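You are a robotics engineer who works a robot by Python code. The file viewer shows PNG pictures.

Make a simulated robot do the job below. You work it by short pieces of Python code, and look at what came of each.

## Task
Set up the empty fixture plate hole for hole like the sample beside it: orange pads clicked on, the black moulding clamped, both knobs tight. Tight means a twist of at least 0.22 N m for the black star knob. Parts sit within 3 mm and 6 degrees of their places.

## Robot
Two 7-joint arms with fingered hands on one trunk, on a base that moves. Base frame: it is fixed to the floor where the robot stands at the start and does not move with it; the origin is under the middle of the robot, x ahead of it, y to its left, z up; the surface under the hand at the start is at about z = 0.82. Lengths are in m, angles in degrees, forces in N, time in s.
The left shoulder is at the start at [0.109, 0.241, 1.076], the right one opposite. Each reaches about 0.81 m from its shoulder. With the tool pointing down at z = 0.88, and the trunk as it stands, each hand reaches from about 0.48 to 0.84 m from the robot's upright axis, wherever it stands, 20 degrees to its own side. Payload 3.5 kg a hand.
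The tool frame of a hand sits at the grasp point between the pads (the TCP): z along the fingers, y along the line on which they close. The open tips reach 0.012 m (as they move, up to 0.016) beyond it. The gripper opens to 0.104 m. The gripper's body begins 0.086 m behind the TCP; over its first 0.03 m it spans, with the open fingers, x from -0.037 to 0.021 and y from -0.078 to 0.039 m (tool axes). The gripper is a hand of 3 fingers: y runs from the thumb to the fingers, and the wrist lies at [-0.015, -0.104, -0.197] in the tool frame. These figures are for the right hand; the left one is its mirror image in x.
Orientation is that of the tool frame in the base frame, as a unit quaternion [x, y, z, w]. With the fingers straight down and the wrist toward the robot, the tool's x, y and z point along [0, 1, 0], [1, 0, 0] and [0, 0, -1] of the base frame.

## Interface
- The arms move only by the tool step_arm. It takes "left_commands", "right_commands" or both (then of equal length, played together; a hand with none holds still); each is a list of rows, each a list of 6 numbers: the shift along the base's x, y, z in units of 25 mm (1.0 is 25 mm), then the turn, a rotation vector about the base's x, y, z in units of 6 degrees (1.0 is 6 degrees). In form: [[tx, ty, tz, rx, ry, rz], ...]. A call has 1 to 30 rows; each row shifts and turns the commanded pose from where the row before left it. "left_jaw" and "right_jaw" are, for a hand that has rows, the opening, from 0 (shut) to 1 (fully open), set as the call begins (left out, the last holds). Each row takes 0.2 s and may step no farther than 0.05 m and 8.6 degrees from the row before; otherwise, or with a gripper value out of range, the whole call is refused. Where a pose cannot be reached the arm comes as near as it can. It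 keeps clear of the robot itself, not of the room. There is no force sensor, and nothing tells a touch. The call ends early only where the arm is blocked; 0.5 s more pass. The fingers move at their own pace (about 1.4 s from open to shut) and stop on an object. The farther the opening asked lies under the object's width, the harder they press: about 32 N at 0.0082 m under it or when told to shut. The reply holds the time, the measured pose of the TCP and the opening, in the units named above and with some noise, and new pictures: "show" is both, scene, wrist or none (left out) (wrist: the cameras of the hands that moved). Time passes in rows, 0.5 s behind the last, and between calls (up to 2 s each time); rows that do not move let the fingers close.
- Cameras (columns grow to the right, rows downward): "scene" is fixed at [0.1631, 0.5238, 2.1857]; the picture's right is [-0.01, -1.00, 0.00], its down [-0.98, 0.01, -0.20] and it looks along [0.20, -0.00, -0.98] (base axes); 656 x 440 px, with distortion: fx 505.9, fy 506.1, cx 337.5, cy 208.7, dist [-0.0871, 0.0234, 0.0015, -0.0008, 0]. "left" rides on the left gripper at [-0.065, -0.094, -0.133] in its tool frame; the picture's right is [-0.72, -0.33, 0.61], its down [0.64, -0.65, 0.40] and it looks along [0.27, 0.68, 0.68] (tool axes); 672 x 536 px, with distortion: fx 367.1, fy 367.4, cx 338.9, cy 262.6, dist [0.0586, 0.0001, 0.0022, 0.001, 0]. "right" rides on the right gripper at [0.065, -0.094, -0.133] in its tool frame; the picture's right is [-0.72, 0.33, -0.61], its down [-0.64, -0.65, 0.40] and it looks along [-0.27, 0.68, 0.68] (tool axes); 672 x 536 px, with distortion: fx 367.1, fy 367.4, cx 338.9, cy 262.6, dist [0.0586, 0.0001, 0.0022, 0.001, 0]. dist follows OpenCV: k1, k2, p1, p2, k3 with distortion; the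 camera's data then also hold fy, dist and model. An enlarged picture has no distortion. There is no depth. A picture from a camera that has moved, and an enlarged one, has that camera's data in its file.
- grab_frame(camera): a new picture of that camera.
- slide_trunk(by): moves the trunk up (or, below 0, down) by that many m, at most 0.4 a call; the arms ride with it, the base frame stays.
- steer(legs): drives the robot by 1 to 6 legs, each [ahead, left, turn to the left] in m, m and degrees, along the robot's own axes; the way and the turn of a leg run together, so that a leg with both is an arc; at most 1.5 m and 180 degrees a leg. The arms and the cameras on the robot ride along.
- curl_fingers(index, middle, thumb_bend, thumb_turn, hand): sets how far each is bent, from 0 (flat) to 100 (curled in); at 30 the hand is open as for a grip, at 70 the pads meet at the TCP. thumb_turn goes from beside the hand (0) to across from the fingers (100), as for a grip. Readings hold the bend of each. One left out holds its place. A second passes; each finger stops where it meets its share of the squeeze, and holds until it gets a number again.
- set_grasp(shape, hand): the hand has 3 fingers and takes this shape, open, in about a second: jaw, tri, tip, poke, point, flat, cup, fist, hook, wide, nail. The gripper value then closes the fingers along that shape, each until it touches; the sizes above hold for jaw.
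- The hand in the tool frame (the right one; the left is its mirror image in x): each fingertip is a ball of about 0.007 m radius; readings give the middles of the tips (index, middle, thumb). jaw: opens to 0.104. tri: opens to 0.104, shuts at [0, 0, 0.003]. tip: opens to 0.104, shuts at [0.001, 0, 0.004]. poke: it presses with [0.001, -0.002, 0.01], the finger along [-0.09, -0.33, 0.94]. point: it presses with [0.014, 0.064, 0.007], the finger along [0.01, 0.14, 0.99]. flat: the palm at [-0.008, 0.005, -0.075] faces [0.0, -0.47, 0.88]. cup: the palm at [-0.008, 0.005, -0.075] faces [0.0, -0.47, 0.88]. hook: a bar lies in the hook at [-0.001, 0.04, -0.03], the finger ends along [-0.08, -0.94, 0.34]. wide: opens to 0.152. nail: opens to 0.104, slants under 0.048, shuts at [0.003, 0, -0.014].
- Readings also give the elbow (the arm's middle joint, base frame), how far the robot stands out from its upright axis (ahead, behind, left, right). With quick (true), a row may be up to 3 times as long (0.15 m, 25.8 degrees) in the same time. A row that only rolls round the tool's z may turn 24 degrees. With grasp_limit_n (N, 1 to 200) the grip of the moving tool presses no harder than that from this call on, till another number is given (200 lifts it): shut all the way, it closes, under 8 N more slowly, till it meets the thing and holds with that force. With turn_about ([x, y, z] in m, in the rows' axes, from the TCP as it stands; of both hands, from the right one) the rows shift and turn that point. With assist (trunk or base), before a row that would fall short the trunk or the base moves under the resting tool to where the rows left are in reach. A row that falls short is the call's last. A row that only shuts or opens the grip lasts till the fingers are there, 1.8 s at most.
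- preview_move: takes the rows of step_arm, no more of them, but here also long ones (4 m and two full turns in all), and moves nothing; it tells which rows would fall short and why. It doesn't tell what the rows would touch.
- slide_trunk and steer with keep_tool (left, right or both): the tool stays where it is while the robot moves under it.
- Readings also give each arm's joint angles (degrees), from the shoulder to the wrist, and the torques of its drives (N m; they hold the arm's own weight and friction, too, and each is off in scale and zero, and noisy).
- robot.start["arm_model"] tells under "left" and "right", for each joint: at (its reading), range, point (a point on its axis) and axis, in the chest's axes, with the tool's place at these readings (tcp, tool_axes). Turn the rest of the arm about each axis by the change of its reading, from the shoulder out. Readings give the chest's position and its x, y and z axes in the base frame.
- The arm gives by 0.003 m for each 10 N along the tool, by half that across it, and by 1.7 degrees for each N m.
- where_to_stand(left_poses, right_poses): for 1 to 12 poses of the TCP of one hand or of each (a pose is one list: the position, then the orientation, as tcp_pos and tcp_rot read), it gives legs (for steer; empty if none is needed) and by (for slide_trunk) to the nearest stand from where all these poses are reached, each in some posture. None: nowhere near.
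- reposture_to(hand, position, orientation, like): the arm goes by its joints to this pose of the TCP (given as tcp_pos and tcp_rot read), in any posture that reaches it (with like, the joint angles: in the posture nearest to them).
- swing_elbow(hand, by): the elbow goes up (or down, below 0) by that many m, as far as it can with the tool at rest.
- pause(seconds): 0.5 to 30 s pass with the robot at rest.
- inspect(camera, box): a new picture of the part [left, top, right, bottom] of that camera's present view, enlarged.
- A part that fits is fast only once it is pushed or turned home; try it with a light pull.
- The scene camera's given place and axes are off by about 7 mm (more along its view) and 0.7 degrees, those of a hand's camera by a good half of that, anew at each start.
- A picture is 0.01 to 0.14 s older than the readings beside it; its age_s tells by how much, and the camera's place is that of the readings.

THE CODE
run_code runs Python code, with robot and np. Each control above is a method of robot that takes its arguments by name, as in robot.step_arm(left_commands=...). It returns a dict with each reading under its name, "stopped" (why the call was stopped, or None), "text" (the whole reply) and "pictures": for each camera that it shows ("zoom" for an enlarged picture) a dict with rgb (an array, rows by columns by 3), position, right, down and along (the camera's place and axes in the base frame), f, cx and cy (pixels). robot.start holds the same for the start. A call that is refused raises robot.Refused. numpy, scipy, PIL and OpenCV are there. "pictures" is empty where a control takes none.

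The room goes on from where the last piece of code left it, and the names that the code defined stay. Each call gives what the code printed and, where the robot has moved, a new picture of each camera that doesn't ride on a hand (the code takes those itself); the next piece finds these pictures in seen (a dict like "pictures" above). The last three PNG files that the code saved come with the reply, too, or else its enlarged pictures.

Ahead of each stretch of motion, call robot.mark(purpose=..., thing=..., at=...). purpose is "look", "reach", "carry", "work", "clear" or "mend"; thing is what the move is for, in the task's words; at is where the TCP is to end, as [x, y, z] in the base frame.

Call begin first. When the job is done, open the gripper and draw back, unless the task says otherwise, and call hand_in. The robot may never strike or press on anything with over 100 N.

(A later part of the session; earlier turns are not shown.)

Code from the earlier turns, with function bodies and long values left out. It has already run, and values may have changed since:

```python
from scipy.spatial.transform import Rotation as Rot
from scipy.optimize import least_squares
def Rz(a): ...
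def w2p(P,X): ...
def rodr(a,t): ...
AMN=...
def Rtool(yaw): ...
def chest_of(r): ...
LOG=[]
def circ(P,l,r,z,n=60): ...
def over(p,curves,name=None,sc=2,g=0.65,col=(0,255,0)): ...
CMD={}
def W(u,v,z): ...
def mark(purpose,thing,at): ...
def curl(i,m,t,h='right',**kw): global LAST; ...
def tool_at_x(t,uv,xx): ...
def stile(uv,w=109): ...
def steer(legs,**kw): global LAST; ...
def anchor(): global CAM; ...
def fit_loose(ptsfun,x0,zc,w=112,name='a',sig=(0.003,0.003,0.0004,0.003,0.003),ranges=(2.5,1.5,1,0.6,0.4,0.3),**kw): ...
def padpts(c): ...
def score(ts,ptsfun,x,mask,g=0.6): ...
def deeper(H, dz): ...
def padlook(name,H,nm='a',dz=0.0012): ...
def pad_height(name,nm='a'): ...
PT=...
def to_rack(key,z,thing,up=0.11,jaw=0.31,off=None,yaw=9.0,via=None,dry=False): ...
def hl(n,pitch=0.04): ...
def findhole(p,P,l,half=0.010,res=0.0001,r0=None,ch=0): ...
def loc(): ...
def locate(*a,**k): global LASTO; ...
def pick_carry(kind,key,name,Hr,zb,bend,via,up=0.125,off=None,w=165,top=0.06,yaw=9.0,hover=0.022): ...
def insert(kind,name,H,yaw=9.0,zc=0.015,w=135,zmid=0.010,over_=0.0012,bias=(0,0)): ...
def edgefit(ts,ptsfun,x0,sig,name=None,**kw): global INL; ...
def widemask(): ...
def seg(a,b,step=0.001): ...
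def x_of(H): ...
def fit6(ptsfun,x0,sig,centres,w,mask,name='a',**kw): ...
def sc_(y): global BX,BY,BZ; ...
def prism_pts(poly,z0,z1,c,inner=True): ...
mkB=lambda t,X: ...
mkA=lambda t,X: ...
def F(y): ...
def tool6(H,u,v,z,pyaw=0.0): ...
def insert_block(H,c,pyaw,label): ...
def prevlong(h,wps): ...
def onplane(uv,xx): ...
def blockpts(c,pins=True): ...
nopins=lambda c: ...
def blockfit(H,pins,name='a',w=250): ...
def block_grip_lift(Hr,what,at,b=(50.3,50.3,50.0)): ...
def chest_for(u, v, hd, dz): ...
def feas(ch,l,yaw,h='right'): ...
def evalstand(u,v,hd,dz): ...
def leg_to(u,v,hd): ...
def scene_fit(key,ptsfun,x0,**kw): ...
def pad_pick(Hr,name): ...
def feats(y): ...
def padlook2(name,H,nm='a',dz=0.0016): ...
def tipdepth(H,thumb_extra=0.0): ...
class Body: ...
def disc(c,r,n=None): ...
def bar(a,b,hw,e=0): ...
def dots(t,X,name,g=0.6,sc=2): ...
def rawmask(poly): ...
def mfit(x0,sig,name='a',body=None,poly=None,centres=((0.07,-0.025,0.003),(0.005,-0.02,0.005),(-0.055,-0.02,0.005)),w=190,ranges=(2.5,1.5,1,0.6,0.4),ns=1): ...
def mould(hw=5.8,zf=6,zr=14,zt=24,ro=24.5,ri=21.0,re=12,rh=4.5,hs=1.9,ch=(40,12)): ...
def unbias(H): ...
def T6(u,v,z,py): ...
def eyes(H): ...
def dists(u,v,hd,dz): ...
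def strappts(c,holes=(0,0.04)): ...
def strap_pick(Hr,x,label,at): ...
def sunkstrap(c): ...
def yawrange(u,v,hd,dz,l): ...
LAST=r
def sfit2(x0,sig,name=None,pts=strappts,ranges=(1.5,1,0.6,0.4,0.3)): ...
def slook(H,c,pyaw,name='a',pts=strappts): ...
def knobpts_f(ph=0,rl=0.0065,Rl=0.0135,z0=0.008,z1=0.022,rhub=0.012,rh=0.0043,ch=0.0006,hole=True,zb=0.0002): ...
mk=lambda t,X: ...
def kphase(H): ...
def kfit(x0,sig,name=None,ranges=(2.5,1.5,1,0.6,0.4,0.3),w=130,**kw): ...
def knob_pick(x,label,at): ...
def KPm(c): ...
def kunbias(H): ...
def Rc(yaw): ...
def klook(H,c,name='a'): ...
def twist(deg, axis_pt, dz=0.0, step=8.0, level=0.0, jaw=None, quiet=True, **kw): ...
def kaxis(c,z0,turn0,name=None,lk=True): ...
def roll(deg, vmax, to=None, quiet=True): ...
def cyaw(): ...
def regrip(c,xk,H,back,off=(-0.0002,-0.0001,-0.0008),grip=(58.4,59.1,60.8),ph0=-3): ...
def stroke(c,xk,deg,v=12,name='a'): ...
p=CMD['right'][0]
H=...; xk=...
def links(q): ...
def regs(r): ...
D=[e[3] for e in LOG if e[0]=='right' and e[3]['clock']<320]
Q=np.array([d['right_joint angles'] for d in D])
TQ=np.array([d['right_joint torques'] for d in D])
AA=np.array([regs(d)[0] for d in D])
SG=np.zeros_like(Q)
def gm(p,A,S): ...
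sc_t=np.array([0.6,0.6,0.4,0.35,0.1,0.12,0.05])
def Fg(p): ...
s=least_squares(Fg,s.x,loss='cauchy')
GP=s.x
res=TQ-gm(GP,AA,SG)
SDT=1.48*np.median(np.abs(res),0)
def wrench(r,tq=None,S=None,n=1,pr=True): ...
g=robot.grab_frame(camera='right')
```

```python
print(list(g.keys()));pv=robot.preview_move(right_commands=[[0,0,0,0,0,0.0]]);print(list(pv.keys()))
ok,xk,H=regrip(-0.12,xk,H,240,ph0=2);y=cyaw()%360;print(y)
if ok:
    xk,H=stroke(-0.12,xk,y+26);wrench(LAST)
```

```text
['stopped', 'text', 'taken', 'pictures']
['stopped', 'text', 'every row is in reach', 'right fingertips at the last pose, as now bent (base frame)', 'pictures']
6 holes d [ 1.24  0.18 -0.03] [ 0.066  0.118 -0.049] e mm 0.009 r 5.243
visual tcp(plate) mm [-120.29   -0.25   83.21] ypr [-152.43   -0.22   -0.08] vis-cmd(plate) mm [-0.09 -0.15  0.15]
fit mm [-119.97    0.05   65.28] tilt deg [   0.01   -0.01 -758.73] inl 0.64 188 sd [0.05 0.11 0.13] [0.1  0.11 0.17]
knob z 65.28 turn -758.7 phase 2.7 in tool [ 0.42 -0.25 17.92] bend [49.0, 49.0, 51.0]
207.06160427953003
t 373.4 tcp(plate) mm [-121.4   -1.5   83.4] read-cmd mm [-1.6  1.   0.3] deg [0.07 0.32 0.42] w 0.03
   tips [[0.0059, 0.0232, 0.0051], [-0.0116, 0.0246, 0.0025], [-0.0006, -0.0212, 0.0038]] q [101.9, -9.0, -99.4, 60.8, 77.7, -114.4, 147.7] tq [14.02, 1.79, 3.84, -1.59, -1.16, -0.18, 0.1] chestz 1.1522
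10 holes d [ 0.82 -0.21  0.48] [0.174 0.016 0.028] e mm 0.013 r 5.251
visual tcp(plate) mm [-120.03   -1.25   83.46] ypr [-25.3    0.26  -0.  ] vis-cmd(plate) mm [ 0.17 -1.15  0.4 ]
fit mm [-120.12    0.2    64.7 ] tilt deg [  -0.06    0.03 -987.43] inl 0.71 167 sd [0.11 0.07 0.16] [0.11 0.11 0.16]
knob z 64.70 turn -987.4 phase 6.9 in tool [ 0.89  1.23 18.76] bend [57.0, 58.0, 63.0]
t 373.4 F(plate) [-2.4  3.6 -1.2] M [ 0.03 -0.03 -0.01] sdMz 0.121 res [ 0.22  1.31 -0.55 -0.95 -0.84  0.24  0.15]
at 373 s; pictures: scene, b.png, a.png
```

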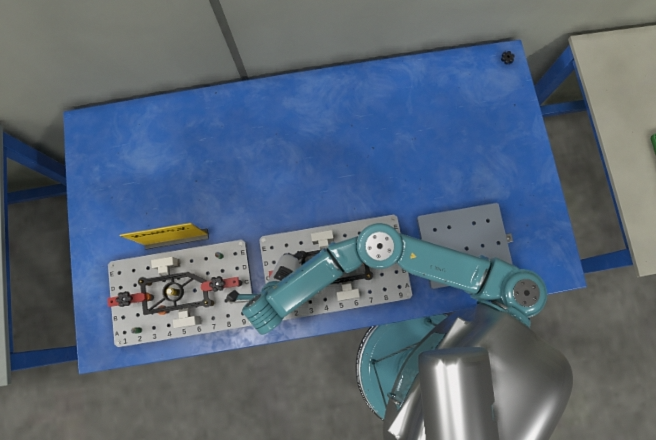

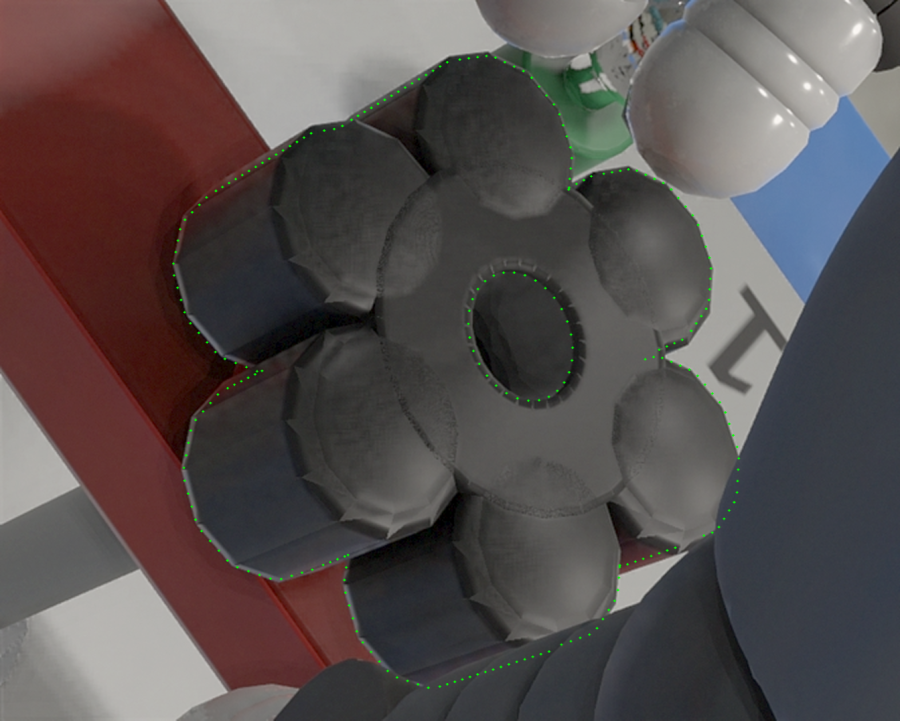

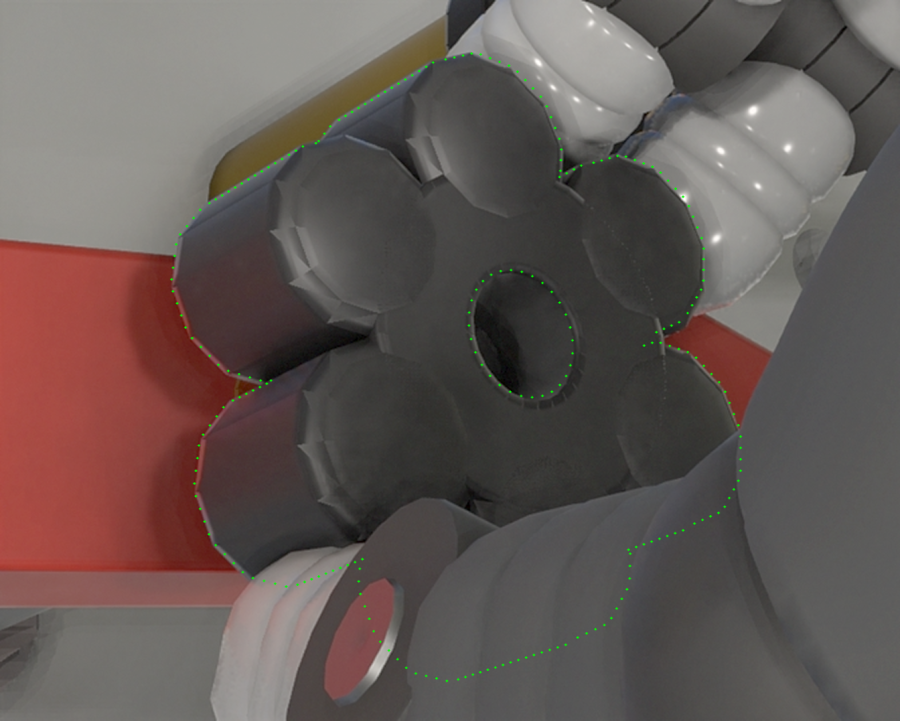

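```python
ok,xk,H=regrip(-0.12,xk,H,180,ph0=-1,grip=(59.2,59.9,61.6));print(cyaw());wrench(LAST)
def inch(c,xk,H,deg,endyaw,stop_ph=11,stop_m=-0.25):
    while cyaw()%360-(360 if cyaw()%360>270 else 0)-deg>=endyaw:
        roll(-deg,8);xk,H=kaxis(c,xk[2]-deg/360*0.00125,np.degrees(xk[5])-deg+3,name='a');w=wrench(LAST);print('   yaw',round(cyaw(),1),np.round(np.array(LAST['right_fingertips'])*1000,1).tolist())
        if abs(kphase(H))>stop_ph or w[5]<stop_m: break
    return xk,H
if ok: xk,H=inch(-0.12,xk,H,45,-20)
```

```text
5 holes d [-0.01  0.17  0.19] [ 0.088 -0.062  0.074] e mm 0.011 r 5.222
visual tcp(plate) mm [-119.71   -0.56   82.92] ypr [162.62  -0.09  -0.08] vis-cmd(plate) mm [ 0.49 -0.46  0.73]
fit mm [-119.82   -0.29   64.55] tilt deg [   0.07    0.01 -988.37] inl 0.76 188 sd [0.1  0.07 0.14] [0.11 0.11 0.13]
knob z 64.55 turn -988.4 phase -2.0 in tool [-0.2  -0.22 18.37] bend [49.0, 49.0, 49.0]
161.87200379592306
t 378.9 F(plate) [ 0.2  0.4 -1. ] M [ 0.03 -0.05 -0.06] sdMz 0.134 res [-0.37  0.18 -0.47 -0.24 -0.19 -0.11  0.05]
8 holes d [ 1.03 -0.04  0.29] [0.    0.02  0.059] e mm 0.015 r 5.222
visual tcp(plate) mm [-120.55   -0.41   81.35] ypr [117.46   0.14  -0.08] vis-cmd(plate) mm [-0.35 -0.31 -0.85]
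fit mm [-120.02   -0.14   64.37] tilt deg [    0.01    -0.05 -1026.44] inl 0.78 167 sd [0.12 0.05 0.15] [0.11 0.11 0.16]
knob z 64.37 turn -1026.4 phase 5.1 in tool [-0.07 -0.55 16.98] bend [59.0, 59.0, 57.0]
t 380.5 F(plate) [-2.5 -2.3 -0.4] M [-0.    0.06 -0.06] sdMz 0.133 res [-0.44 -1.15  0.9   0.46  0.15  0.66  0.12]
   yaw 116.9 [[6.5, 21.1, 3.3], [-10.0, 22.0, 3.0], [-1.9, -23.5, 2.2]]
5 holes d [ 1.8  -0.44  1.07] [-0.133 -0.05   0.025] e mm 0.009 r 5.23
visual tcp(plate) mm [-119.29    0.08   81.39] ypr [72.61 -0.14  0.01] vis-cmd(plate) mm [ 0.91  0.18 -0.8 ]
fit mm [-120.18   -0.09   64.13] tilt deg [   -0.02    -0.08 -1073.38] inl 0.63 167 sd [0.08 0.1  0.14] [0.1  0.11 0.18]
knob z 64.13 turn -1073.4 phase 3.0 in tool [ 0.55  0.68 17.26] bend [58.0, 58.0, 57.0]
t 382.1 F(plate) [-4.  -1.6  1. ] M [ 0.16 -0.05 -0.19] sdMz 0.111 res [ 0.96 -1.23  1.42 -0.4  -0.46  0.54  0.21]
   yaw 71.9 [[6.2, 22.7, 3.7], [-10.3, 22.1, 3.6], [-0.4, -21.4, 1.4]]
7 holes d [ 1.16 -0.01  0.43] [-0.016  0.009  0.062] e mm 0.013 r 5.243
visual tcp(plate) mm [-119.58   -0.17   81.54] ypr [27.3  -0.34 -0.04] vis-cmd(plate) mm [ 0.62 -0.07 -0.66]
fit mm [-120.1     0.1    63.98] tilt deg [   -0.08     0.01 -1114.64] inl 0.68 168 sd [0.04 0.12 0.13] [0.1  0.11 0.16]
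knob z 63.98 turn -1114.6 phase 7.1 in tool [ 0.42  0.32 17.56] bend [58.0, 58.0, 58.0]
t 383.6 F(plate) [-5.6 -2.   0. ] M [-0.02 -0.22 -0.21] sdMz 0.124 res [ 0.33 -1.68  1.4  -0.61 -0.37  0.94  0.24]
   yaw 26.9 [[6.5, 22.1, 4.9], [-10.5, 22.8, 4.1], [-1.9, -22.2, 2.4]]
8 holes d [ 0.75 -0.01  0.26] [-0.004  0.169  0.201] e mm 0.014 r 5.251
visual tcp(plate) mm [-119.49   -0.19   81.48] ypr [-17.47  -0.19   0.08] vis-cmd(plate) mm [ 0.71 -0.09 -0.72]
fit mm [-120.14    0.24   64.11] tilt deg [   -0.06     0.03 -1159.1 ] inl 0.8 168 sd [0.1  0.08 0.15] [0.11 0.11 0.15]
knob z 64.11 turn -1159.1 phase 7.4 in tool [ 0.74  0.04 17.37] bend [59.0, 58.0, 58.0]
t 385.2 F(plate) [-5.   2.1  1.3] M [-0.08 -0.09 -0.14] sdMz 0.125 res [ 1.68  0.32  0.51 -1.03 -0.87  0.58  0.23]
   yaw -18.1 [[5.9, 21.1, 4.5], [-10.6, 21.0, 4.7], [-1.9, -22.2, 2.4]]
at 385 s; pictures: scene, b.png, a.png
```

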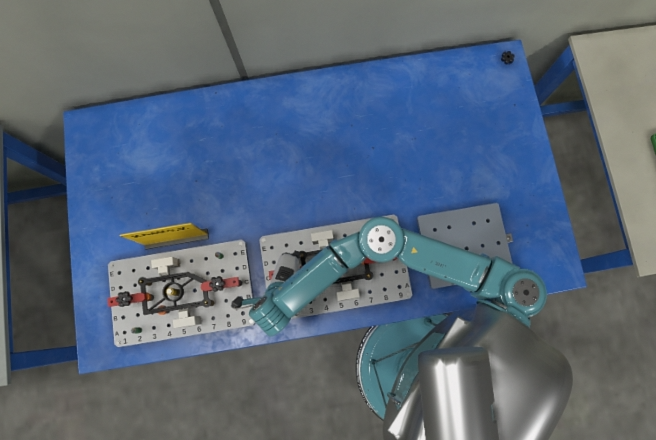

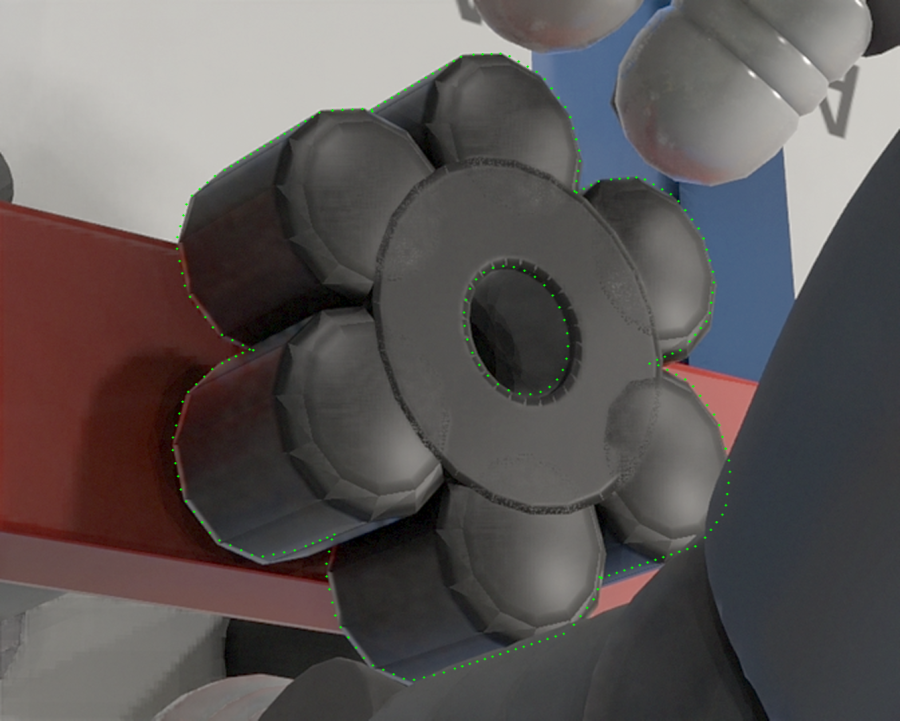

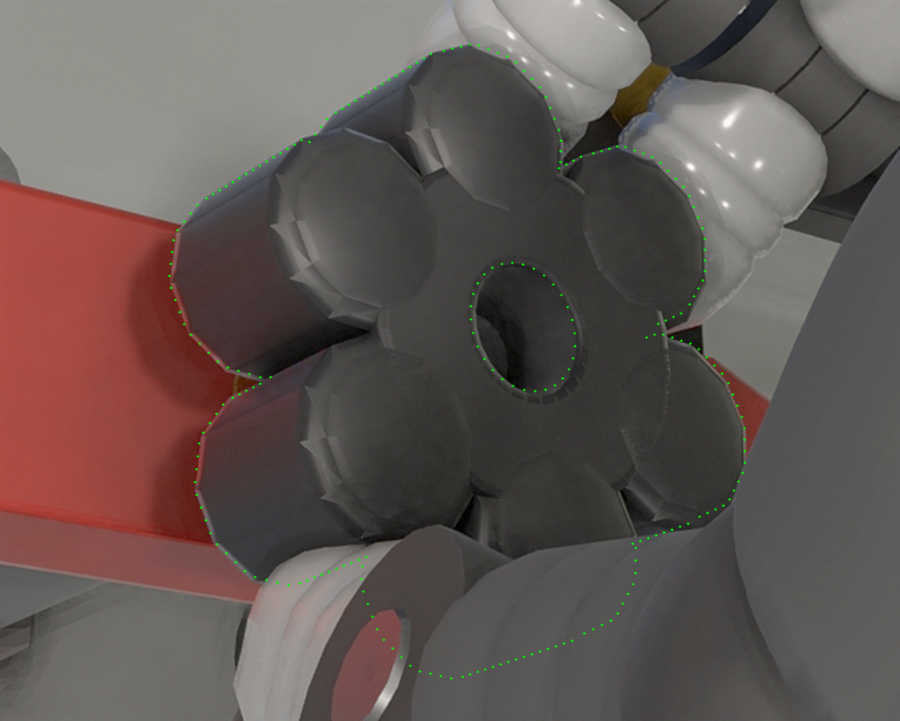

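```python
ok,xk,H=regrip(-0.12,xk,H,180,ph0=-1,grip=(59.2,59.9,61.6));print(cyaw());wrench(LAST)
if ok: xk,H=inch(-0.12,xk,H,40,0,stop_ph=10,stop_m=-0.3)
```

```text
5 holes d [-0.14  0.1  -1.2 ] [-0.008 -0.028 -0.06 ] e mm 0.011 r 5.224
visual tcp(plate) mm [-120.24   -0.81   82.25] ypr [171.11  -0.38  -0.02] vis-cmd(plate) mm [-0.04 -0.71  0.64]
fit mm [-119.82   -0.26   64.  ] tilt deg [    0.08     0.01 -1159.35] inl 0.76 191 sd [0.09 0.08 0.14] [0.11 0.11 0.12]
knob z 64.00 turn -1159.4 phase -1.5 in tool [ 0.25 -0.77 18.24] bend [49.0, 49.0, 48.0]
170.24096164719043
t 390.5 F(plate) [-0.4 -2.8 -1.4] M [ 0.09 -0.06  0.01] sdMz 0.135 res [-0.83 -1.53 -0.3   0.77  0.31 -0.    0.05]
9 holes d [ 0.29 -0.23  0.66] [ 0.084 -0.011  0.01 ] e mm 0.015 r 5.224
visual tcp(plate) mm [-120.02    0.5    80.89] ypr [130.65   0.05   0.26] vis-cmd(plate) mm [ 0.18  0.6  -0.72]
fit mm [-120.02   -0.2    63.91] tilt deg [    0.05    -0.02 -1193.07] inl 0.73 167 sd [0.13 0.04 0.15] [0.11 0.11 0.15]
knob z 63.91 turn -1193.1 phase 5.3 in tool [ 0.51  0.38 16.99] bend [58.0, 58.0, 59.0]
t 391.9 F(plate) [ 1.4 -2.5  1.8] M [-0.02  0.01  0.04] sdMz 0.136 res [ 0.13 -0.98  0.7   1.17  0.59  0.01  0.09]
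   yaw 130.2 [[6.4, 22.2, 3.9], [-10.3, 23.3, 4.7], [-0.7, -20.2, 3.3]]
5 holes d [ 1.13 -0.19  1.43] [-0.028 -0.117  0.016] e mm 0.009 r 5.223
visual tcp(plate) mm [-120.43   -0.39   81.7 ] ypr [90.8   0.09 -0.2 ] vis-cmd(plate) mm [-0.23 -0.29  0.09]
fit mm [-120.12   -0.09   63.62] tilt deg [   -0.03    -0.06 -1229.65] inl 0.69 165 sd [0.1  0.08 0.14] [0.11 0.11 0.18]
knob z 63.62 turn -1229.6 phase 8.6 in tool [-0.28 -0.23 18.09] bend [59.0, 58.0, 62.0]
t 393.3 F(plate) [-1.8 -3.9 -0.8] M [ 0.09 -0.1  -0.13] sdMz 0.113 res [-0.03 -2.2   0.34  0.99  0.39  0.65  0.19]
   yaw 90.2 [[5.7, 22.2, 3.0], [-10.7, 21.7, 4.2], [-2.1, -22.0, 3.6]]
6 holes d [1.86 0.37 0.16] [-0.049  0.035  0.074] e mm 0.011 r 5.237
visual tcp(plate) mm [-118.91   -0.22   81.56] ypr [50.92 -0.14  0.11] vis-cmd(plate) mm [ 1.29 -0.12 -0.05]
fit mm [-120.12    0.03   63.52] tilt deg [   -0.07    -0.02 -1269.04] inl 0.8 166 sd [0.05 0.11 0.13] [0.1  0.11 0.15]
knob z 63.52 turn -1269.0 phase 9.0 in tool [ 0.7   0.95 18.05] bend [58.0, 58.0, 62.0]
t 394.8 F(plate) [-3.9 -3.8 -1.5] M [ 0.21 -0.11 -0.24] sdMz 0.118 res [-0.81 -2.35  1.01  0.35 -0.01  0.83  0.23]
   yaw 50.2 [[4.7, 22.0, 4.2], [-10.6, 23.4, 3.8], [-1.3, -20.6, 3.3]]
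6 holes d [ 0.66  0.84 -0.65] [-0.028  0.083 -0.073] e mm 0.012 r 5.247
visual tcp(plate) mm [-119.44   -1.56   81.35] ypr [11.03 -0.    0.  ] vis-cmd(plate) mm [ 0.76 -1.46 -0.26]
fit mm [-120.08    0.05   63.44] tilt deg [   -0.03    -0.   -1296.82] inl 0.71 168 sd [0.06 0.11 0.13] [0.1  0.11 0.15]
knob z 63.44 turn -1296.8 phase 21.1 in tool [ 0.58  1.63 17.91] bend [57.0, 58.0, 57.0]
t 396.2 F(plate) [-5.1 -0.3 -0.6] M [ 0.22  0.07 -0.21] sdMz 0.125 res [ 0.7  -0.75  0.62 -0.63 -0.84  0.71  0.38]
   yaw 10.2 [[7.9, 22.9, 4.9], [-11.2, 21.7, 5.3], [-2.2, -21.5, 1.9]]
at 396 s; pictures: scene, b.png, a.png
```

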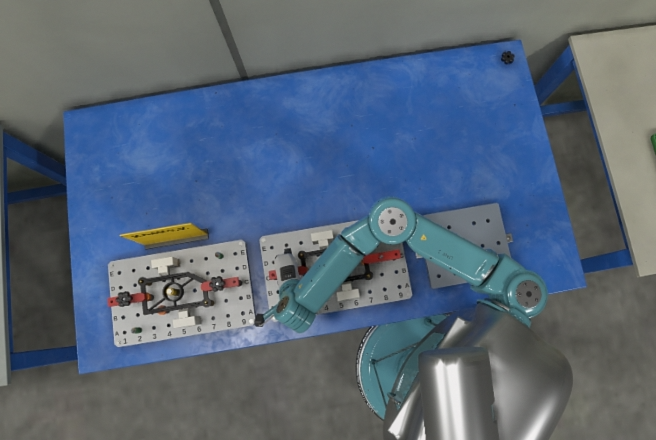

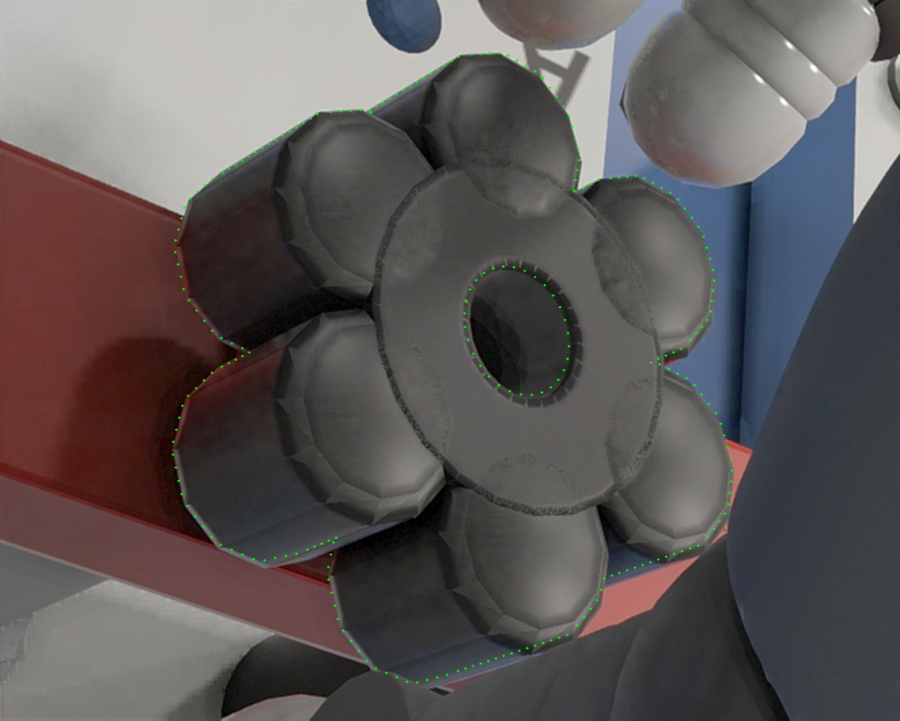

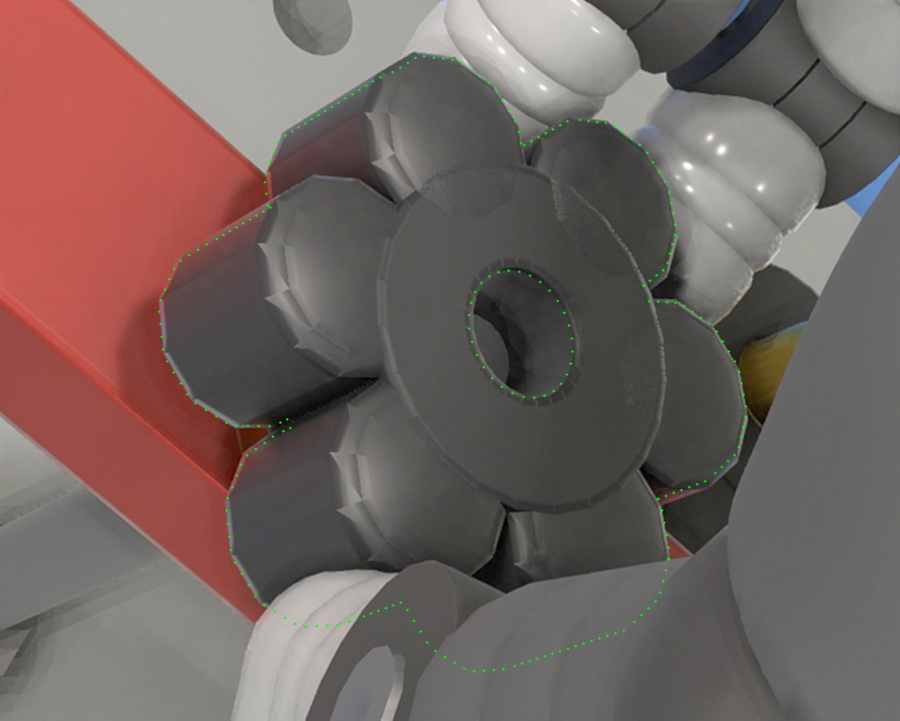

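```python
def twistmeas(n=5):
    global LAST
    rs=[LAST]
    for i in range(n): LAST=robot.pause(seconds=0.5);rs.append(LAST)
    T=np.array([r['right_joint torques'] for r in rs]);print(np.round(T[:,3:],2).tolist())
    A,J=regs(LAST);y=(T.mean(0)-gm(GP,A,np.zeros(7)))/GP[21:28];w=1/(SDT*np.sqrt(1/len(rs)+0.08))
    M=np.vstack([J*w[:,None],np.diag(1/np.array([15,15,15,0.15,0.15,2]))]);sol=np.linalg.lstsq(M,np.r_[y*w,np.zeros(6)],rcond=None)[0];sd=np.sqrt(np.diag(np.linalg.inv(M.T@M)))
    R=CMD['right'][1];print('F(tool)',np.round(sol[:3]@R,1),'Mxy',np.round(sol[3:5],2),'TWIST cw %.3f +- %.3f'%(-sol[5],sd[5]),'res',np.round(y,2));return -sol[5]
m=twistmeas(5)
xk,H=kaxis(-0.12,xk[2],np.degrees(xk[5]),name='a')
```

```text
[[-1.63, -1.32, 0.42, 0.33], [-2.66, -1.77, 0.2, 0.35], [-2.27, -1.37, 0.43, 0.31], [-2.55, -1.37, 0.49, 0.31], [-1.87, -1.37, 0.45, 0.31], [-1.94, -1.35, 0.41, 0.28]]
F(tool) [5.7 1.4 0.6] Mxy [ 0.   -0.03] TWIST cw 0.198 +- 0.069 res [ 1.02  0.04  0.45 -1.16 -0.94  0.69  0.37]
6 holes d [ 0.28 -0.1   1.05] [-0.039 -0.03  -0.027] e mm 0.012 r 5.244
visual tcp(plate) mm [-119.14   -2.07   81.69] ypr [11.16  0.02  0.02] vis-cmd(plate) mm [ 1.06 -1.97  0.08]
fit mm [-120.16    0.08   63.49] tilt deg [   -0.04    -0.01 -1299.77] inl 0.68 169 sd [0.06 0.11 0.14] [0.1  0.11 0.14]
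knob z 63.49 turn -1299.8 phase 18.1 in tool [ 0.93  2.19 18.19] bend [57.0, 59.0, 60.0]
at 399 s; pictures: scene, a.png
```

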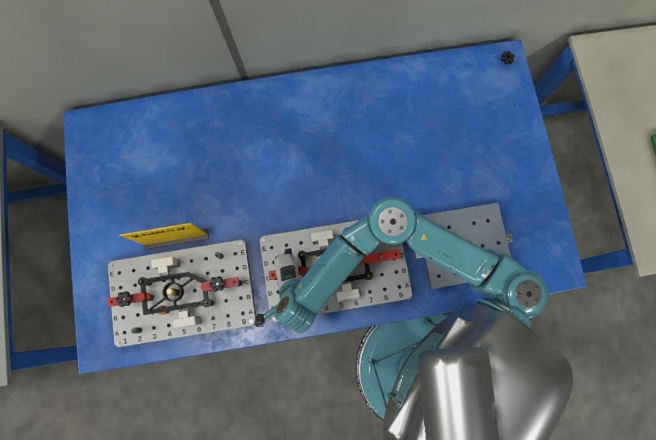

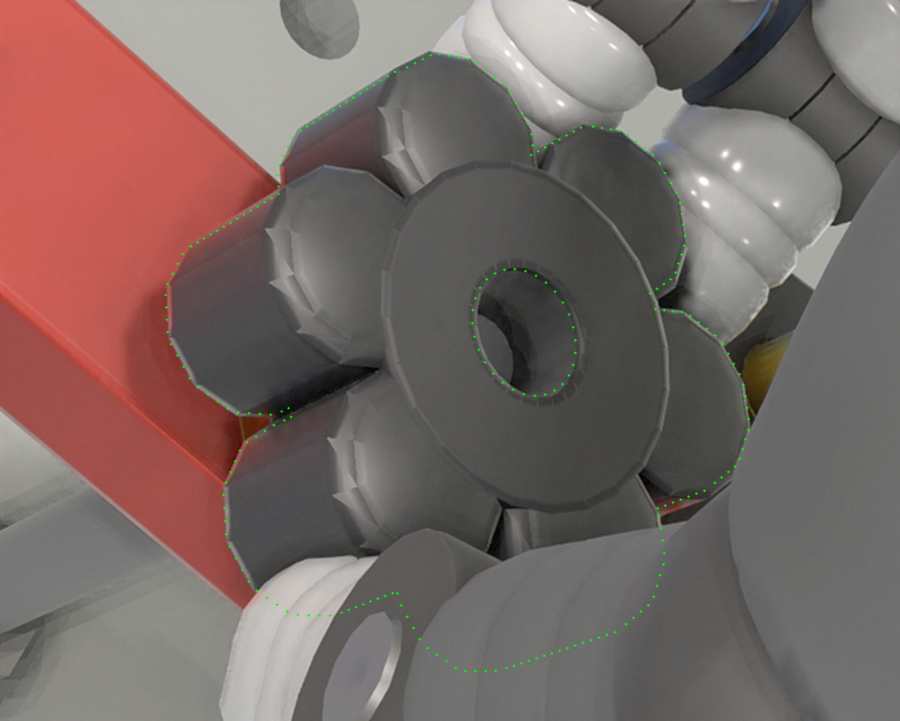

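```python
mark('work','tighten the black star knob on C2',CMD['right'][0])
curl(62,62.5,64.5);wrench(LAST)
xk,H=kaxis(-0.12,xk[2],np.degrees(xk[5]),name='b')
roll(-15,8,quiet=False);m=twistmeas(3)
xk,H=kaxis(-0.12,xk[2],np.degrees(xk[5])-8,name='a')
```

```text
t 399.6 tcp(plate) mm [-120.1    0.2   82.7] read-cmd mm [ 0.3 -0.   1.1] deg [-0.09  0.07  0.63] w 0.0304
   tips [[0.0072, 0.0204, 0.0053], [-0.0111, 0.0178, 0.0041], [-0.0009, -0.0239, 0.005]] q [107.6, 1.5, -104.8, 86.1, 70.0, -99.4, 128.8] tq [12.82, -0.75, 6.66, -0.84, -0.78, 1.24, 0.21] chestz 1.1515
   bend [59.0, 62.0, 64.0, 100.0] None
t 399.6 F(plate) [-5.8 -2.4 -2.3] M [-0.08  0.11 -0.04] sdMz 0.124 res [-0.48 -1.56  1.24  0.17 -0.3   1.54  0.26]
6 holes d [ 1.35 -0.25 -0.38] [-0.123  0.005 -0.003] e mm 0.009 r 5.247
visual tcp(plate) mm [-118.74    0.7    82.45] ypr [10.85  0.04 -0.  ] vis-cmd(plate) mm [1.46 0.8  0.84]
fit mm [-120.11    0.06   63.44] tilt deg [   -0.05    -0.01 -1299.98] inl 0.63 173 sd [0.06 0.1  0.14] [0.1  0.11 0.14]
knob z 63.44 turn -1300.0 phase 18.2 in tool [ 1.39 -0.58 19.01] bend [59.0, 62.0, 64.0]
t 400.9 tcp(plate) mm [-120.5   -0.2   82.5] read-cmd mm [-0.1  0.3  0.9] deg [0.09 0.24 1.03] w 0.0311
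   tips [[0.0066, 0.0206, 0.0053], [-0.0106, 0.0151, 0.0037], [-0.0036, -0.0241, 0.0055]] q [103.5, -2.2, -100.1, 77.2, 70.8, -108.2, 136.3] tq [12.75, -0.21, 5.81, -0.61, -0.73, 0.64, 0.35] chestz 1.1529
[[-0.61, -0.73, 0.64, 0.35], [-0.78, -0.67, 0.6, 0.28], [-1.1, -0.67, 0.64, 0.26], [-0.54, -0.68, 0.62, 0.28]]
F(tool) [ 4.  -2.3  2.3] Mxy [ 0.07 -0.09] TWIST cw 0.256 +- 0.074 res [-0.4  -1.01  0.39 -0.11 -0.27  0.98  0.35]
5 holes d [0.84 0.33 1.69] [-0.071  0.072  0.01 ] e mm 0.006 r 5.25
visual tcp(plate) mm [-119.09    0.45   82.22] ypr [-3.69  0.21  0.1 ] vis-cmd(plate) mm [1.11 0.55 0.61]
fit mm [-120.11    0.06   63.5 ] tilt deg [   -0.04     0.01 -1308.1 ] inl 0.64 181 sd [0.08 0.09 0.14] [0.11 0.11 0.15]
knob z 63.50 turn -1308.1 phase 24.6 in tool [ 0.86 -0.54 18.73] bend [59.0, 63.0, 65.0]
at 402 s; pictures: scene, b.png, a.png
```

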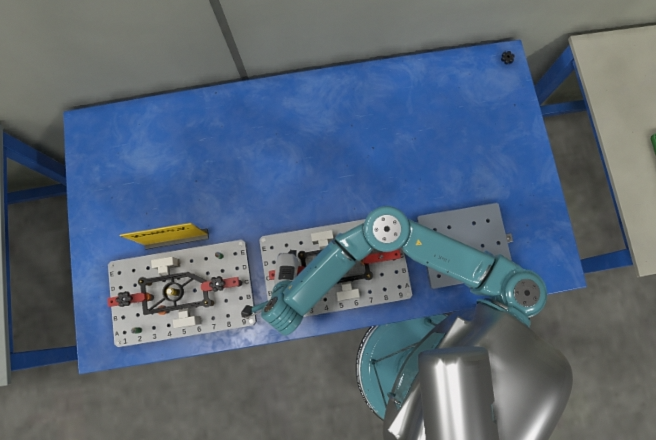

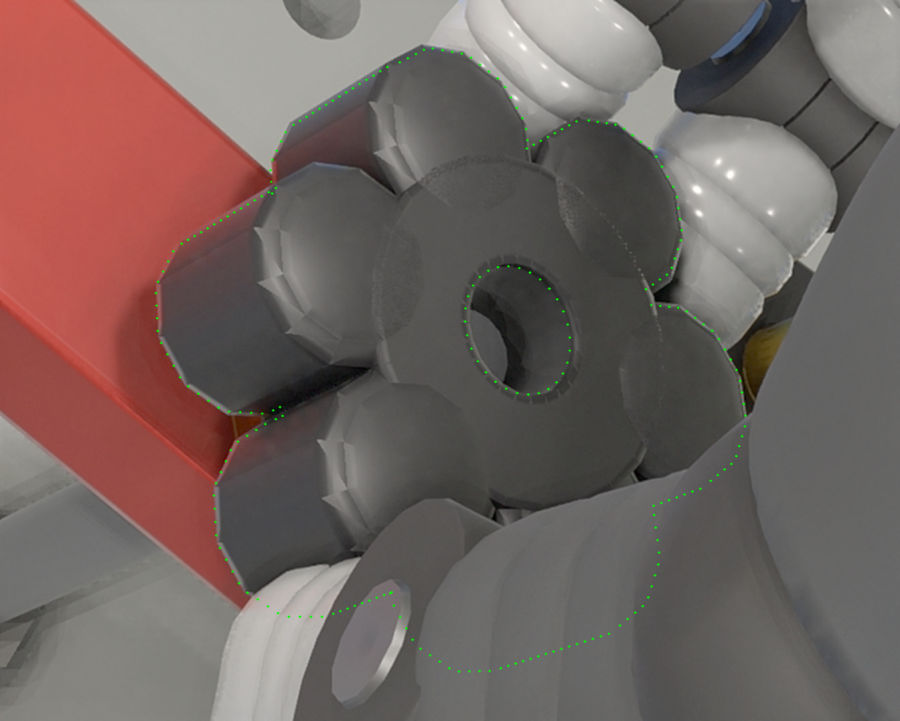

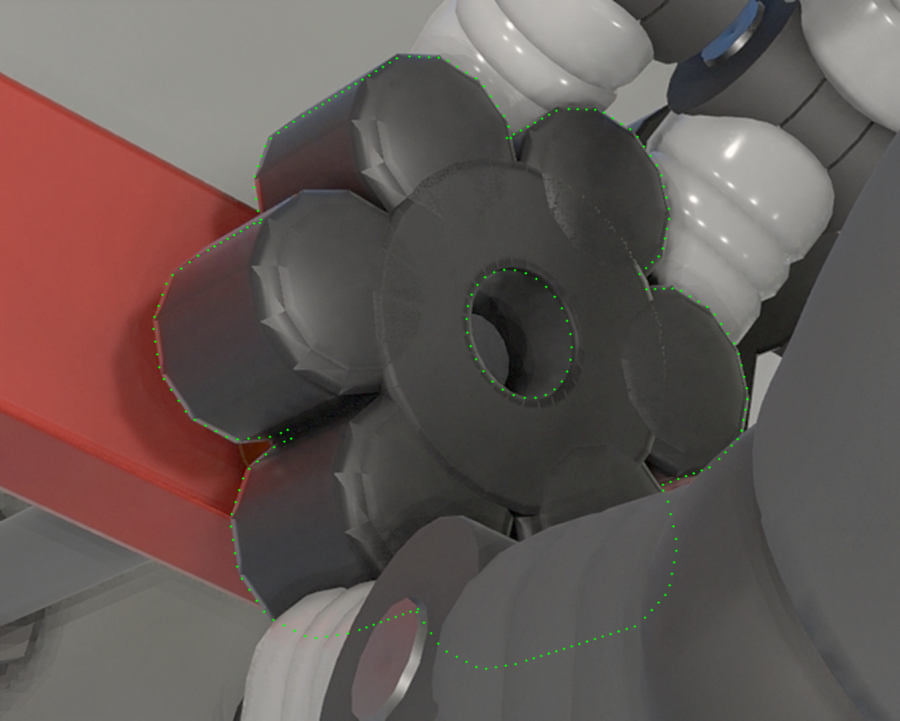

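```python
roll(-14,8,quiet=False);m=twistmeas(3)
xk,H=kaxis(-0.12,xk[2],np.degrees(xk[5])-6,name='a')
```

```text
t 403.5 tcp(plate) mm [-120.7   -2.8   83.7] read-cmd mm [-2.8  0.1  2.1] deg [0.09 0.07 1.03] w 0.0315
   tips [[0.006, 0.0224, 0.0048], [-0.0114, 0.019, 0.0049], [-0.0041, -0.0224, 0.0038]] q [101.5, -6.6, -98.2, 66.8, 73.6, -113.5, 143.7] tq [12.97, 1.13, 4.52, -1.37, -0.76, 0.02, 0.26] chestz 1.1531
[[-1.37, -0.76, 0.02, 0.26], [-1.27, -0.6, -0.09, 0.18], [-1.17, -0.4, -0.31, 0.17], [-0.78, -0.32, -0.29, 0.19]]
F(tool) [2.  0.3 2.2] Mxy [-0.05  0.01] TWIST cw 0.293 +- 0.073 res [-0.76  0.54 -0.29 -0.65 -0.17  0.22  0.25]
8 holes d [ 0.66 -0.59  1.47] [-0.02   0.075 -0.009] e mm 0.014 r 5.25
visual tcp(plate) mm [-120.35   -0.55   82.22] ypr [-17.79   0.19  -0.15] vis-cmd(plate) mm [-0.15 -0.45  0.61]
fit mm [-120.08    0.15   63.6 ] tilt deg [   -0.04     0.04 -1318.96] inl 0.68 180 sd [0.1  0.07 0.14] [0.11 0.11 0.15]
knob z 63.60 turn -1319.0 phase 27.8 in tool [ 0.11  0.81 18.61] bend [58.0, 61.0, 65.0]
at 405 s; pictures: scene, a.png
```

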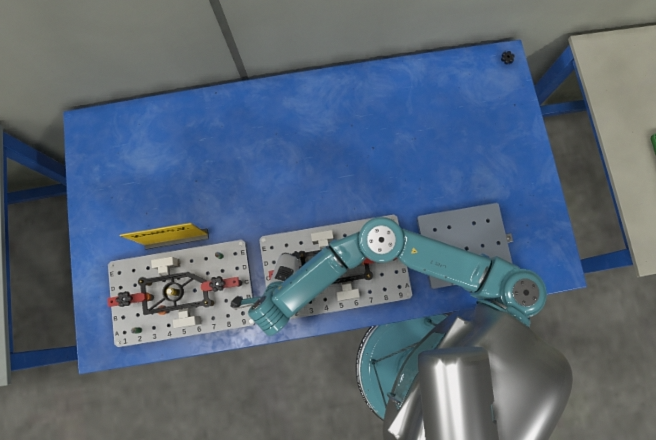

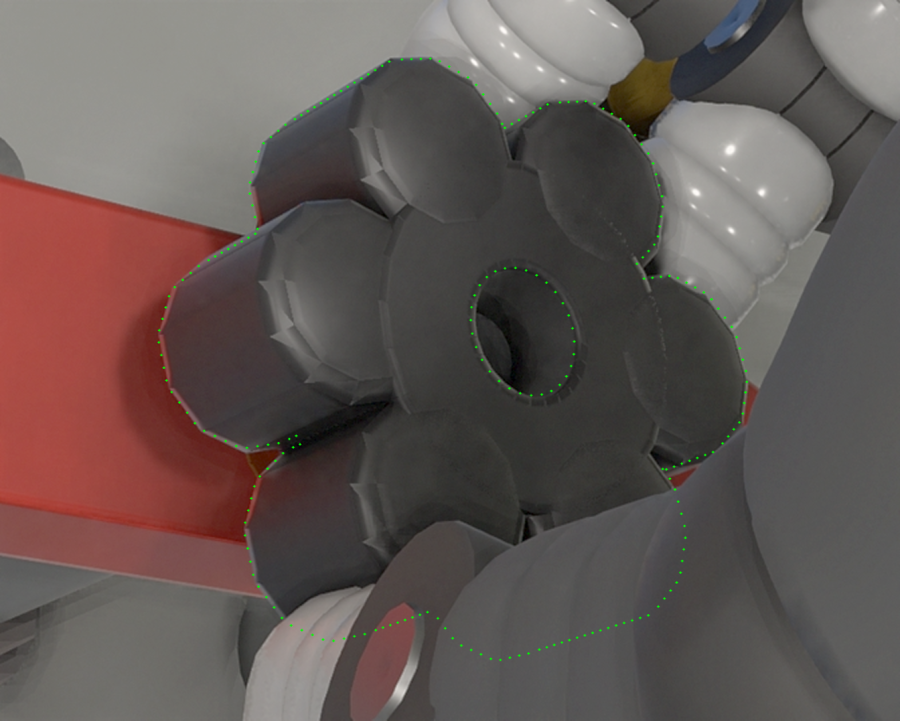

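```python
ok,xk,H=regrip(-0.12,xk,H,60,ph0=12,grip=(62,62.5,64.5));print(cyaw());wrench(LAST)
if ok:
    roll(-28,8,quiet=False);m=twistmeas(3)
    xk,H=kaxis(-0.12,xk[2],np.degrees(xk[5])-12,name='a')
```

```text
6 holes d [ 0.61  0.96 -0.12] [ 0.005 -0.003  0.004] e mm 0.012 r 5.234
visual tcp(plate) mm [-120.05   -0.29   81.3 ] ypr [57.86 -0.   -0.1 ] vis-cmd(plate) mm [ 0.15 -0.19  0.2 ]
fit mm [-120.17   -0.     63.38] tilt deg [   -0.03    -0.06 -1318.6 ] inl 0.76 185 sd [0.06 0.11 0.14] [0.11 0.11 0.15]
knob z 63.38 turn -1318.6 phase 12.5 in tool [-0.11  0.28 17.92] bend [49.0, 49.0, 49.0]
57.07192598235868
t 409.3 F(plate) [-4.8  2.5 -2.3] M [-0.06  0.02  0.01] sdMz 0.114 res [ 0.41  0.52 -0.3  -1.46 -0.72  0.22  0.11]
t 410.6 tcp(plate) mm [-123.9   -1.8   82.6] read-cmd mm [-2.3  3.4  1.5] deg [0.06 0.1  1.34] w 0.031
   tips [[0.0076, 0.0179, 0.0045], [-0.0112, 0.0184, 0.0053], [-0.0071, -0.0266, 0.0022]] q [108.3, 7.8, -104.1, 95.8, 62.7, -91.5, 115.6] tq [12.96, 1.74, 5.18, -1.02, -0.05, -0.93, 0.16] chestz 1.1483
[[-1.02, -0.05, -0.93, 0.16], [-1.45, -0.37, -0.84, 0.21], [-1.75, -0.4, -0.8, 0.2], [-1.91, -0.44, -0.81, 0.21]]
F(tool) [-2.   0.8 -0.3] Mxy [-0.07  0.04] TWIST cw 0.418 +- 0.073 res [ 0.26  1.19 -0.67 -0.67  0.23 -0.69  0.25]
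7 holes d [ 0.62 -0.52 -0.22] [0.034 0.093 0.074] e mm 0.016 r 5.24
visual tcp(plate) mm [-120.95   -1.79   80.97] ypr [30.4  -0.24  0.09] vis-cmd(plate) mm [-0.75 -1.69 -0.13]
fit mm [-119.97    0.06   63.32] tilt deg [   -0.07     0.01 -1327.43] inl 0.75 167 sd [0.04 0.12 0.15] [0.11 0.11 0.15]
knob z 63.32 turn -1327.4 phase -28.8 in tool [-1.61  1.29 17.65] bend [59.0, 60.0, 58.0]
at 412 s; pictures: scene, b.png, a.png
```

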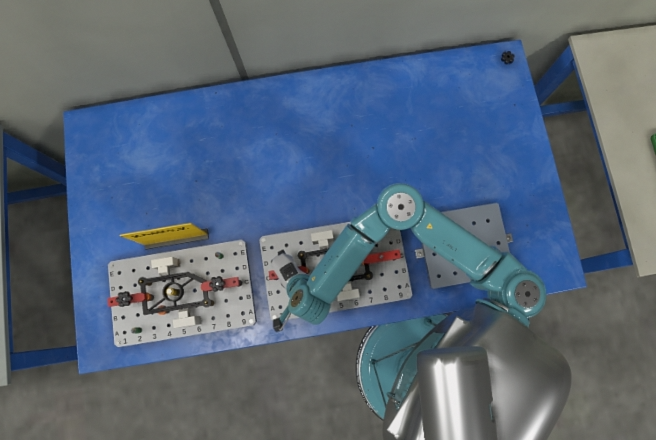

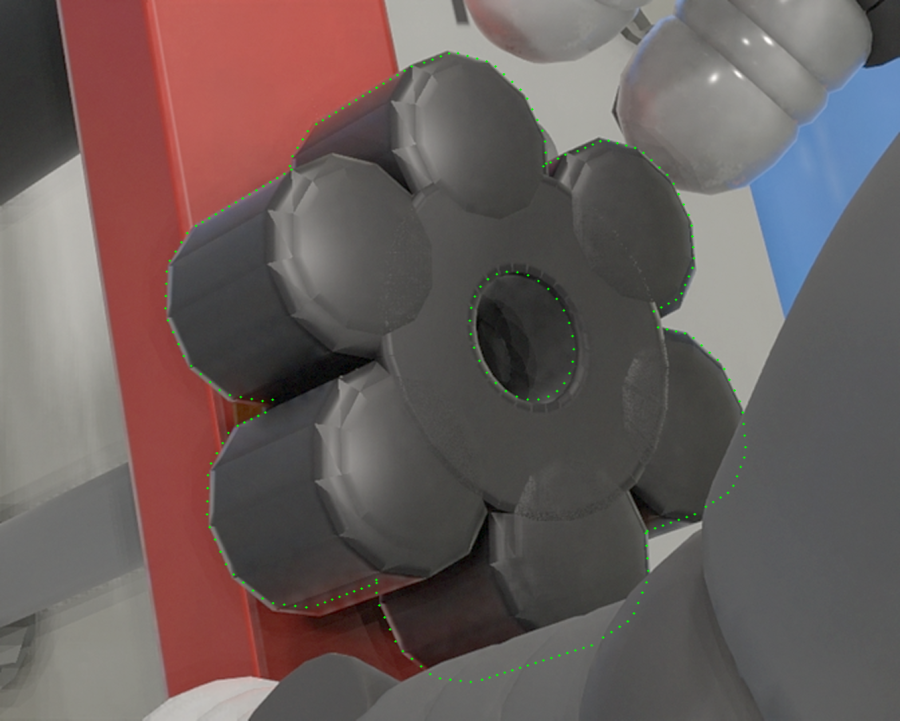

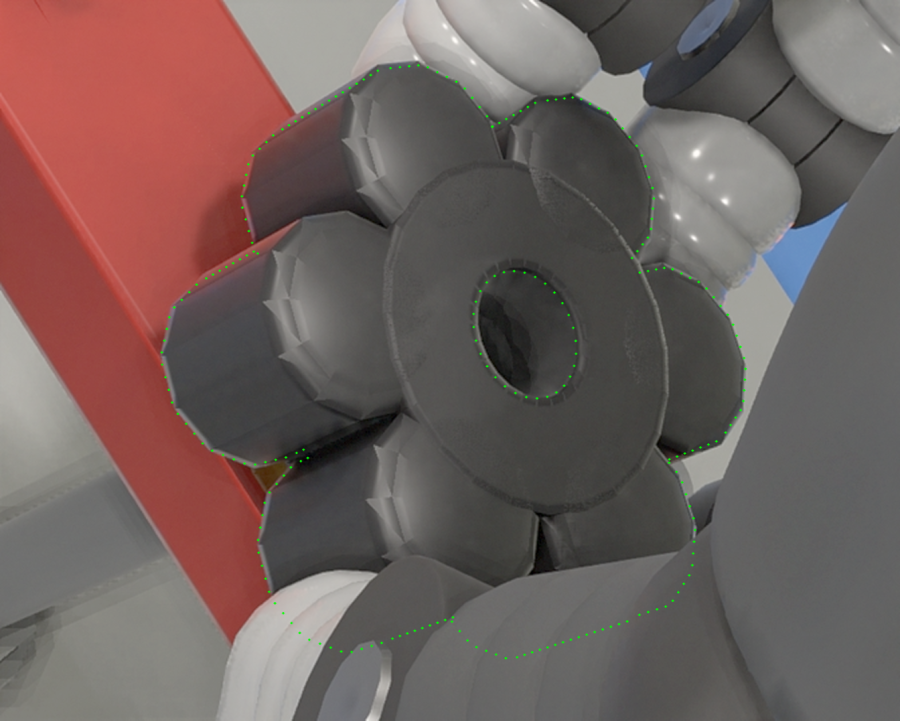

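```python
prevk=None
for e in LOG:
    r=e[3];b=r['robot x, y, heading'];k=(round(b[0],2),round(b[1],2),round(b[2]),round(r['chest position'][2],1))
    if k!=prevk: print(r['clock'],b,np.round(w2p(PT,[b[0],b[1],0])[:2],3),r['chest position'][2],r['stands out']);prevk=k
req={'k1':((0.6105,0.5275,-0.001),(17.8,-42.2)),'k1h':((0.6105,0.5275,0.06),(17.8,))}
for st in ((0.42,-0.378,55.7,0.07),(0.42,-0.378,55.7,0.04),(0.42,-0.378,55.7,0.02),(0.42,-0.37,60,0.04),(0.44,-0.378,62,0.04),(0.42,-0.36,58,0.07),(0.42,-0.378,55.7,0.0)):
    evalstand(*st);yawrange(*st,(0.12,0,0.085))
def pose7(l,yaw): return [float(v) for v in np.r_[W(*l),Rot.from_matrix(Rtool(yaw)).as_quat()]]
print(robot.where_to_stand(right_poses=[pose7((0.6105,0.5275,-0.001),17.8),pose7((0.12,0,0.085),190),pose7((0.12,0,0.085),90),pose7((0.12,0,0.085),0)])['text'])
t=stile((470,330),w=300);over(t,[circ(PT,(0.254,-0.378),0.24,-0.64),circ(PT,(0.42,-0.378),0.24,-0.64),circ(PT,(0.63,-0.14),0.03,-0.64)],'a')
```

```text
9.4 [-0.2699, 0.5204, 9.9] [-0.08  -0.552] 1.2329 [0.534, 0.24, 0.587, 0.593]
122.7 [-0.1444, 0.5147, 10.1] [-0.055 -0.429] 1.2306 [0.658, 0.24, 0.586, 0.344]
209.2 [-0.0455, 0.2175, 55.7] [ 0.254 -0.378] 1.2317 [0.545, 0.24, 0.586, 0.671]
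283.5 [-0.0455, 0.2175, 55.7] [ 0.254 -0.378] 1.149 [0.594, 0.24, 0.591, 0.724]
296.9 [-0.0455, 0.2175, 55.7] [ 0.254 -0.378] 1.1507 [0.666, 0.24, 0.591, 0.309]
351.5 [-0.0455, 0.2175, 55.7] [ 0.254 -0.378] 1.1497 [0.622, 0.24, 0.591, 0.304]
356.4 [-0.0455, 0.2174, 55.7] [ 0.254 -0.378] 1.1509 [0.689, 0.24, 0.591, 0.298]
367.4 [-0.0455, 0.2175, 55.7] [ 0.254 -0.378] 1.1499 [0.69, 0.24, 0.591, 0.3]
373.4 [-0.0456, 0.2175, 55.8] [ 0.254 -0.378] 1.1522 [0.595, 0.24, 0.592, 0.301]
393.3 [-0.0455, 0.2175, 55.7] [ 0.254 -0.378] 1.1483 [0.592, 0.24, 0.59, 0.407]
394.8 [-0.0455, 0.2174, 55.7] [ 0.254 -0.378] 1.1529 [0.589, 0.24, 0.591, 0.348]
410.6 [-0.0454, 0.2177, 55.7] [ 0.254 -0.378] 1.1483 [0.581, 0.24, 0.591, 0.31]
(0.42, -0.378, 55.7, 0.07) sh [ 0.52 -0.14]  k1:x/59,x/60 k1h:x/58
(0.42, -0.378, 55.7, 0.07) (0.12, 0, 0.085)  -60:. -40:1 -20:11 0:14 20:15 40:17 60:20 80:20 100:23 120:30 140:39 160:43 180:31 200:20 220:12 240:5
(0.42, -0.378, 55.7, 0.04) sh [ 0.52 -0.14]  k1:x/58,x/59 k1h:x/57
(0.42, -0.378, 55.7, 0.04) (0.12, 0, 0.085)  -60:. -40:2 -20:12 0:15 20:15 40:18 60:18 80:17 100:21 120:28 140:37 160:42 180:30 200:19 220:12 240:4
(0.42, -0.378, 55.7, 0.02) sh [ 0.51 -0.13]  k1:x/57,x/58 k1h:x/57
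(0.42, -0.378, 55.7, 0.02) (0.12, 0, 0.085)  -60:. -40:2 -20:12 0:16 20:15 40:18 60:17 80:16 100:20 120:26 140:35 160:40 180:29 200:19 220:11 240:4
(0.42, -0.37, 60, 0.04) sh [ 0.5  -0.12]  k1:29/57,x/58 k1h:34/56
(0.42, -0.37, 60, 0.04) (0.12, 0, 0.085)  -60:1 -40:. -20:7 0:15 20:15 40:16 60:13 80:12 100:16 120:22 140:31 160:40 180:33 200:22 220:15 240:7
(0.44, -0.378, 62, 0.04) sh [ 0.51 -0.13]  k1:x/57,x/58 k1h:32/57
(0.44, -0.378, 62, 0.04) (0.12, 0, 0.085)  -60:1 -40:0 -20:9 0:14 20:15 40:16 60:16 80:15 100:18 120:25 140:34 160:43 180:32 200:21 220:13 240:6
(0.42, -0.36, 58, 0.07) sh [ 0.51 -0.12]  k1:28/57,x/58 k1h:37/56
(0.42, -0.36, 58, 0.07) (0.12, 0, 0.085)  -60:1 -40:. -20:7 0:15 20:15 40:16 60:17 80:16 100:19 120:25 140:34 160:44 180:34 200:23 220:15 240:8
(0.42, -0.378, 55.7, 0.0) sh [ 0.51 -0.13]  k1:30/57,x/58 k1h:31/57
(0.42, -0.378, 55.7, 0.0) (0.12, 0, 0.085)  -60:. -40:3 -20:13 0:15 20:16 40:18 60:16 80:15 100:19 120:25 140:34 160:39 180:28 200:18 220:10 240:3
legs: [[-0.075, -0.15, 0.0]]
by: 0.0
at 412 s; pictures: scene, a.png
```

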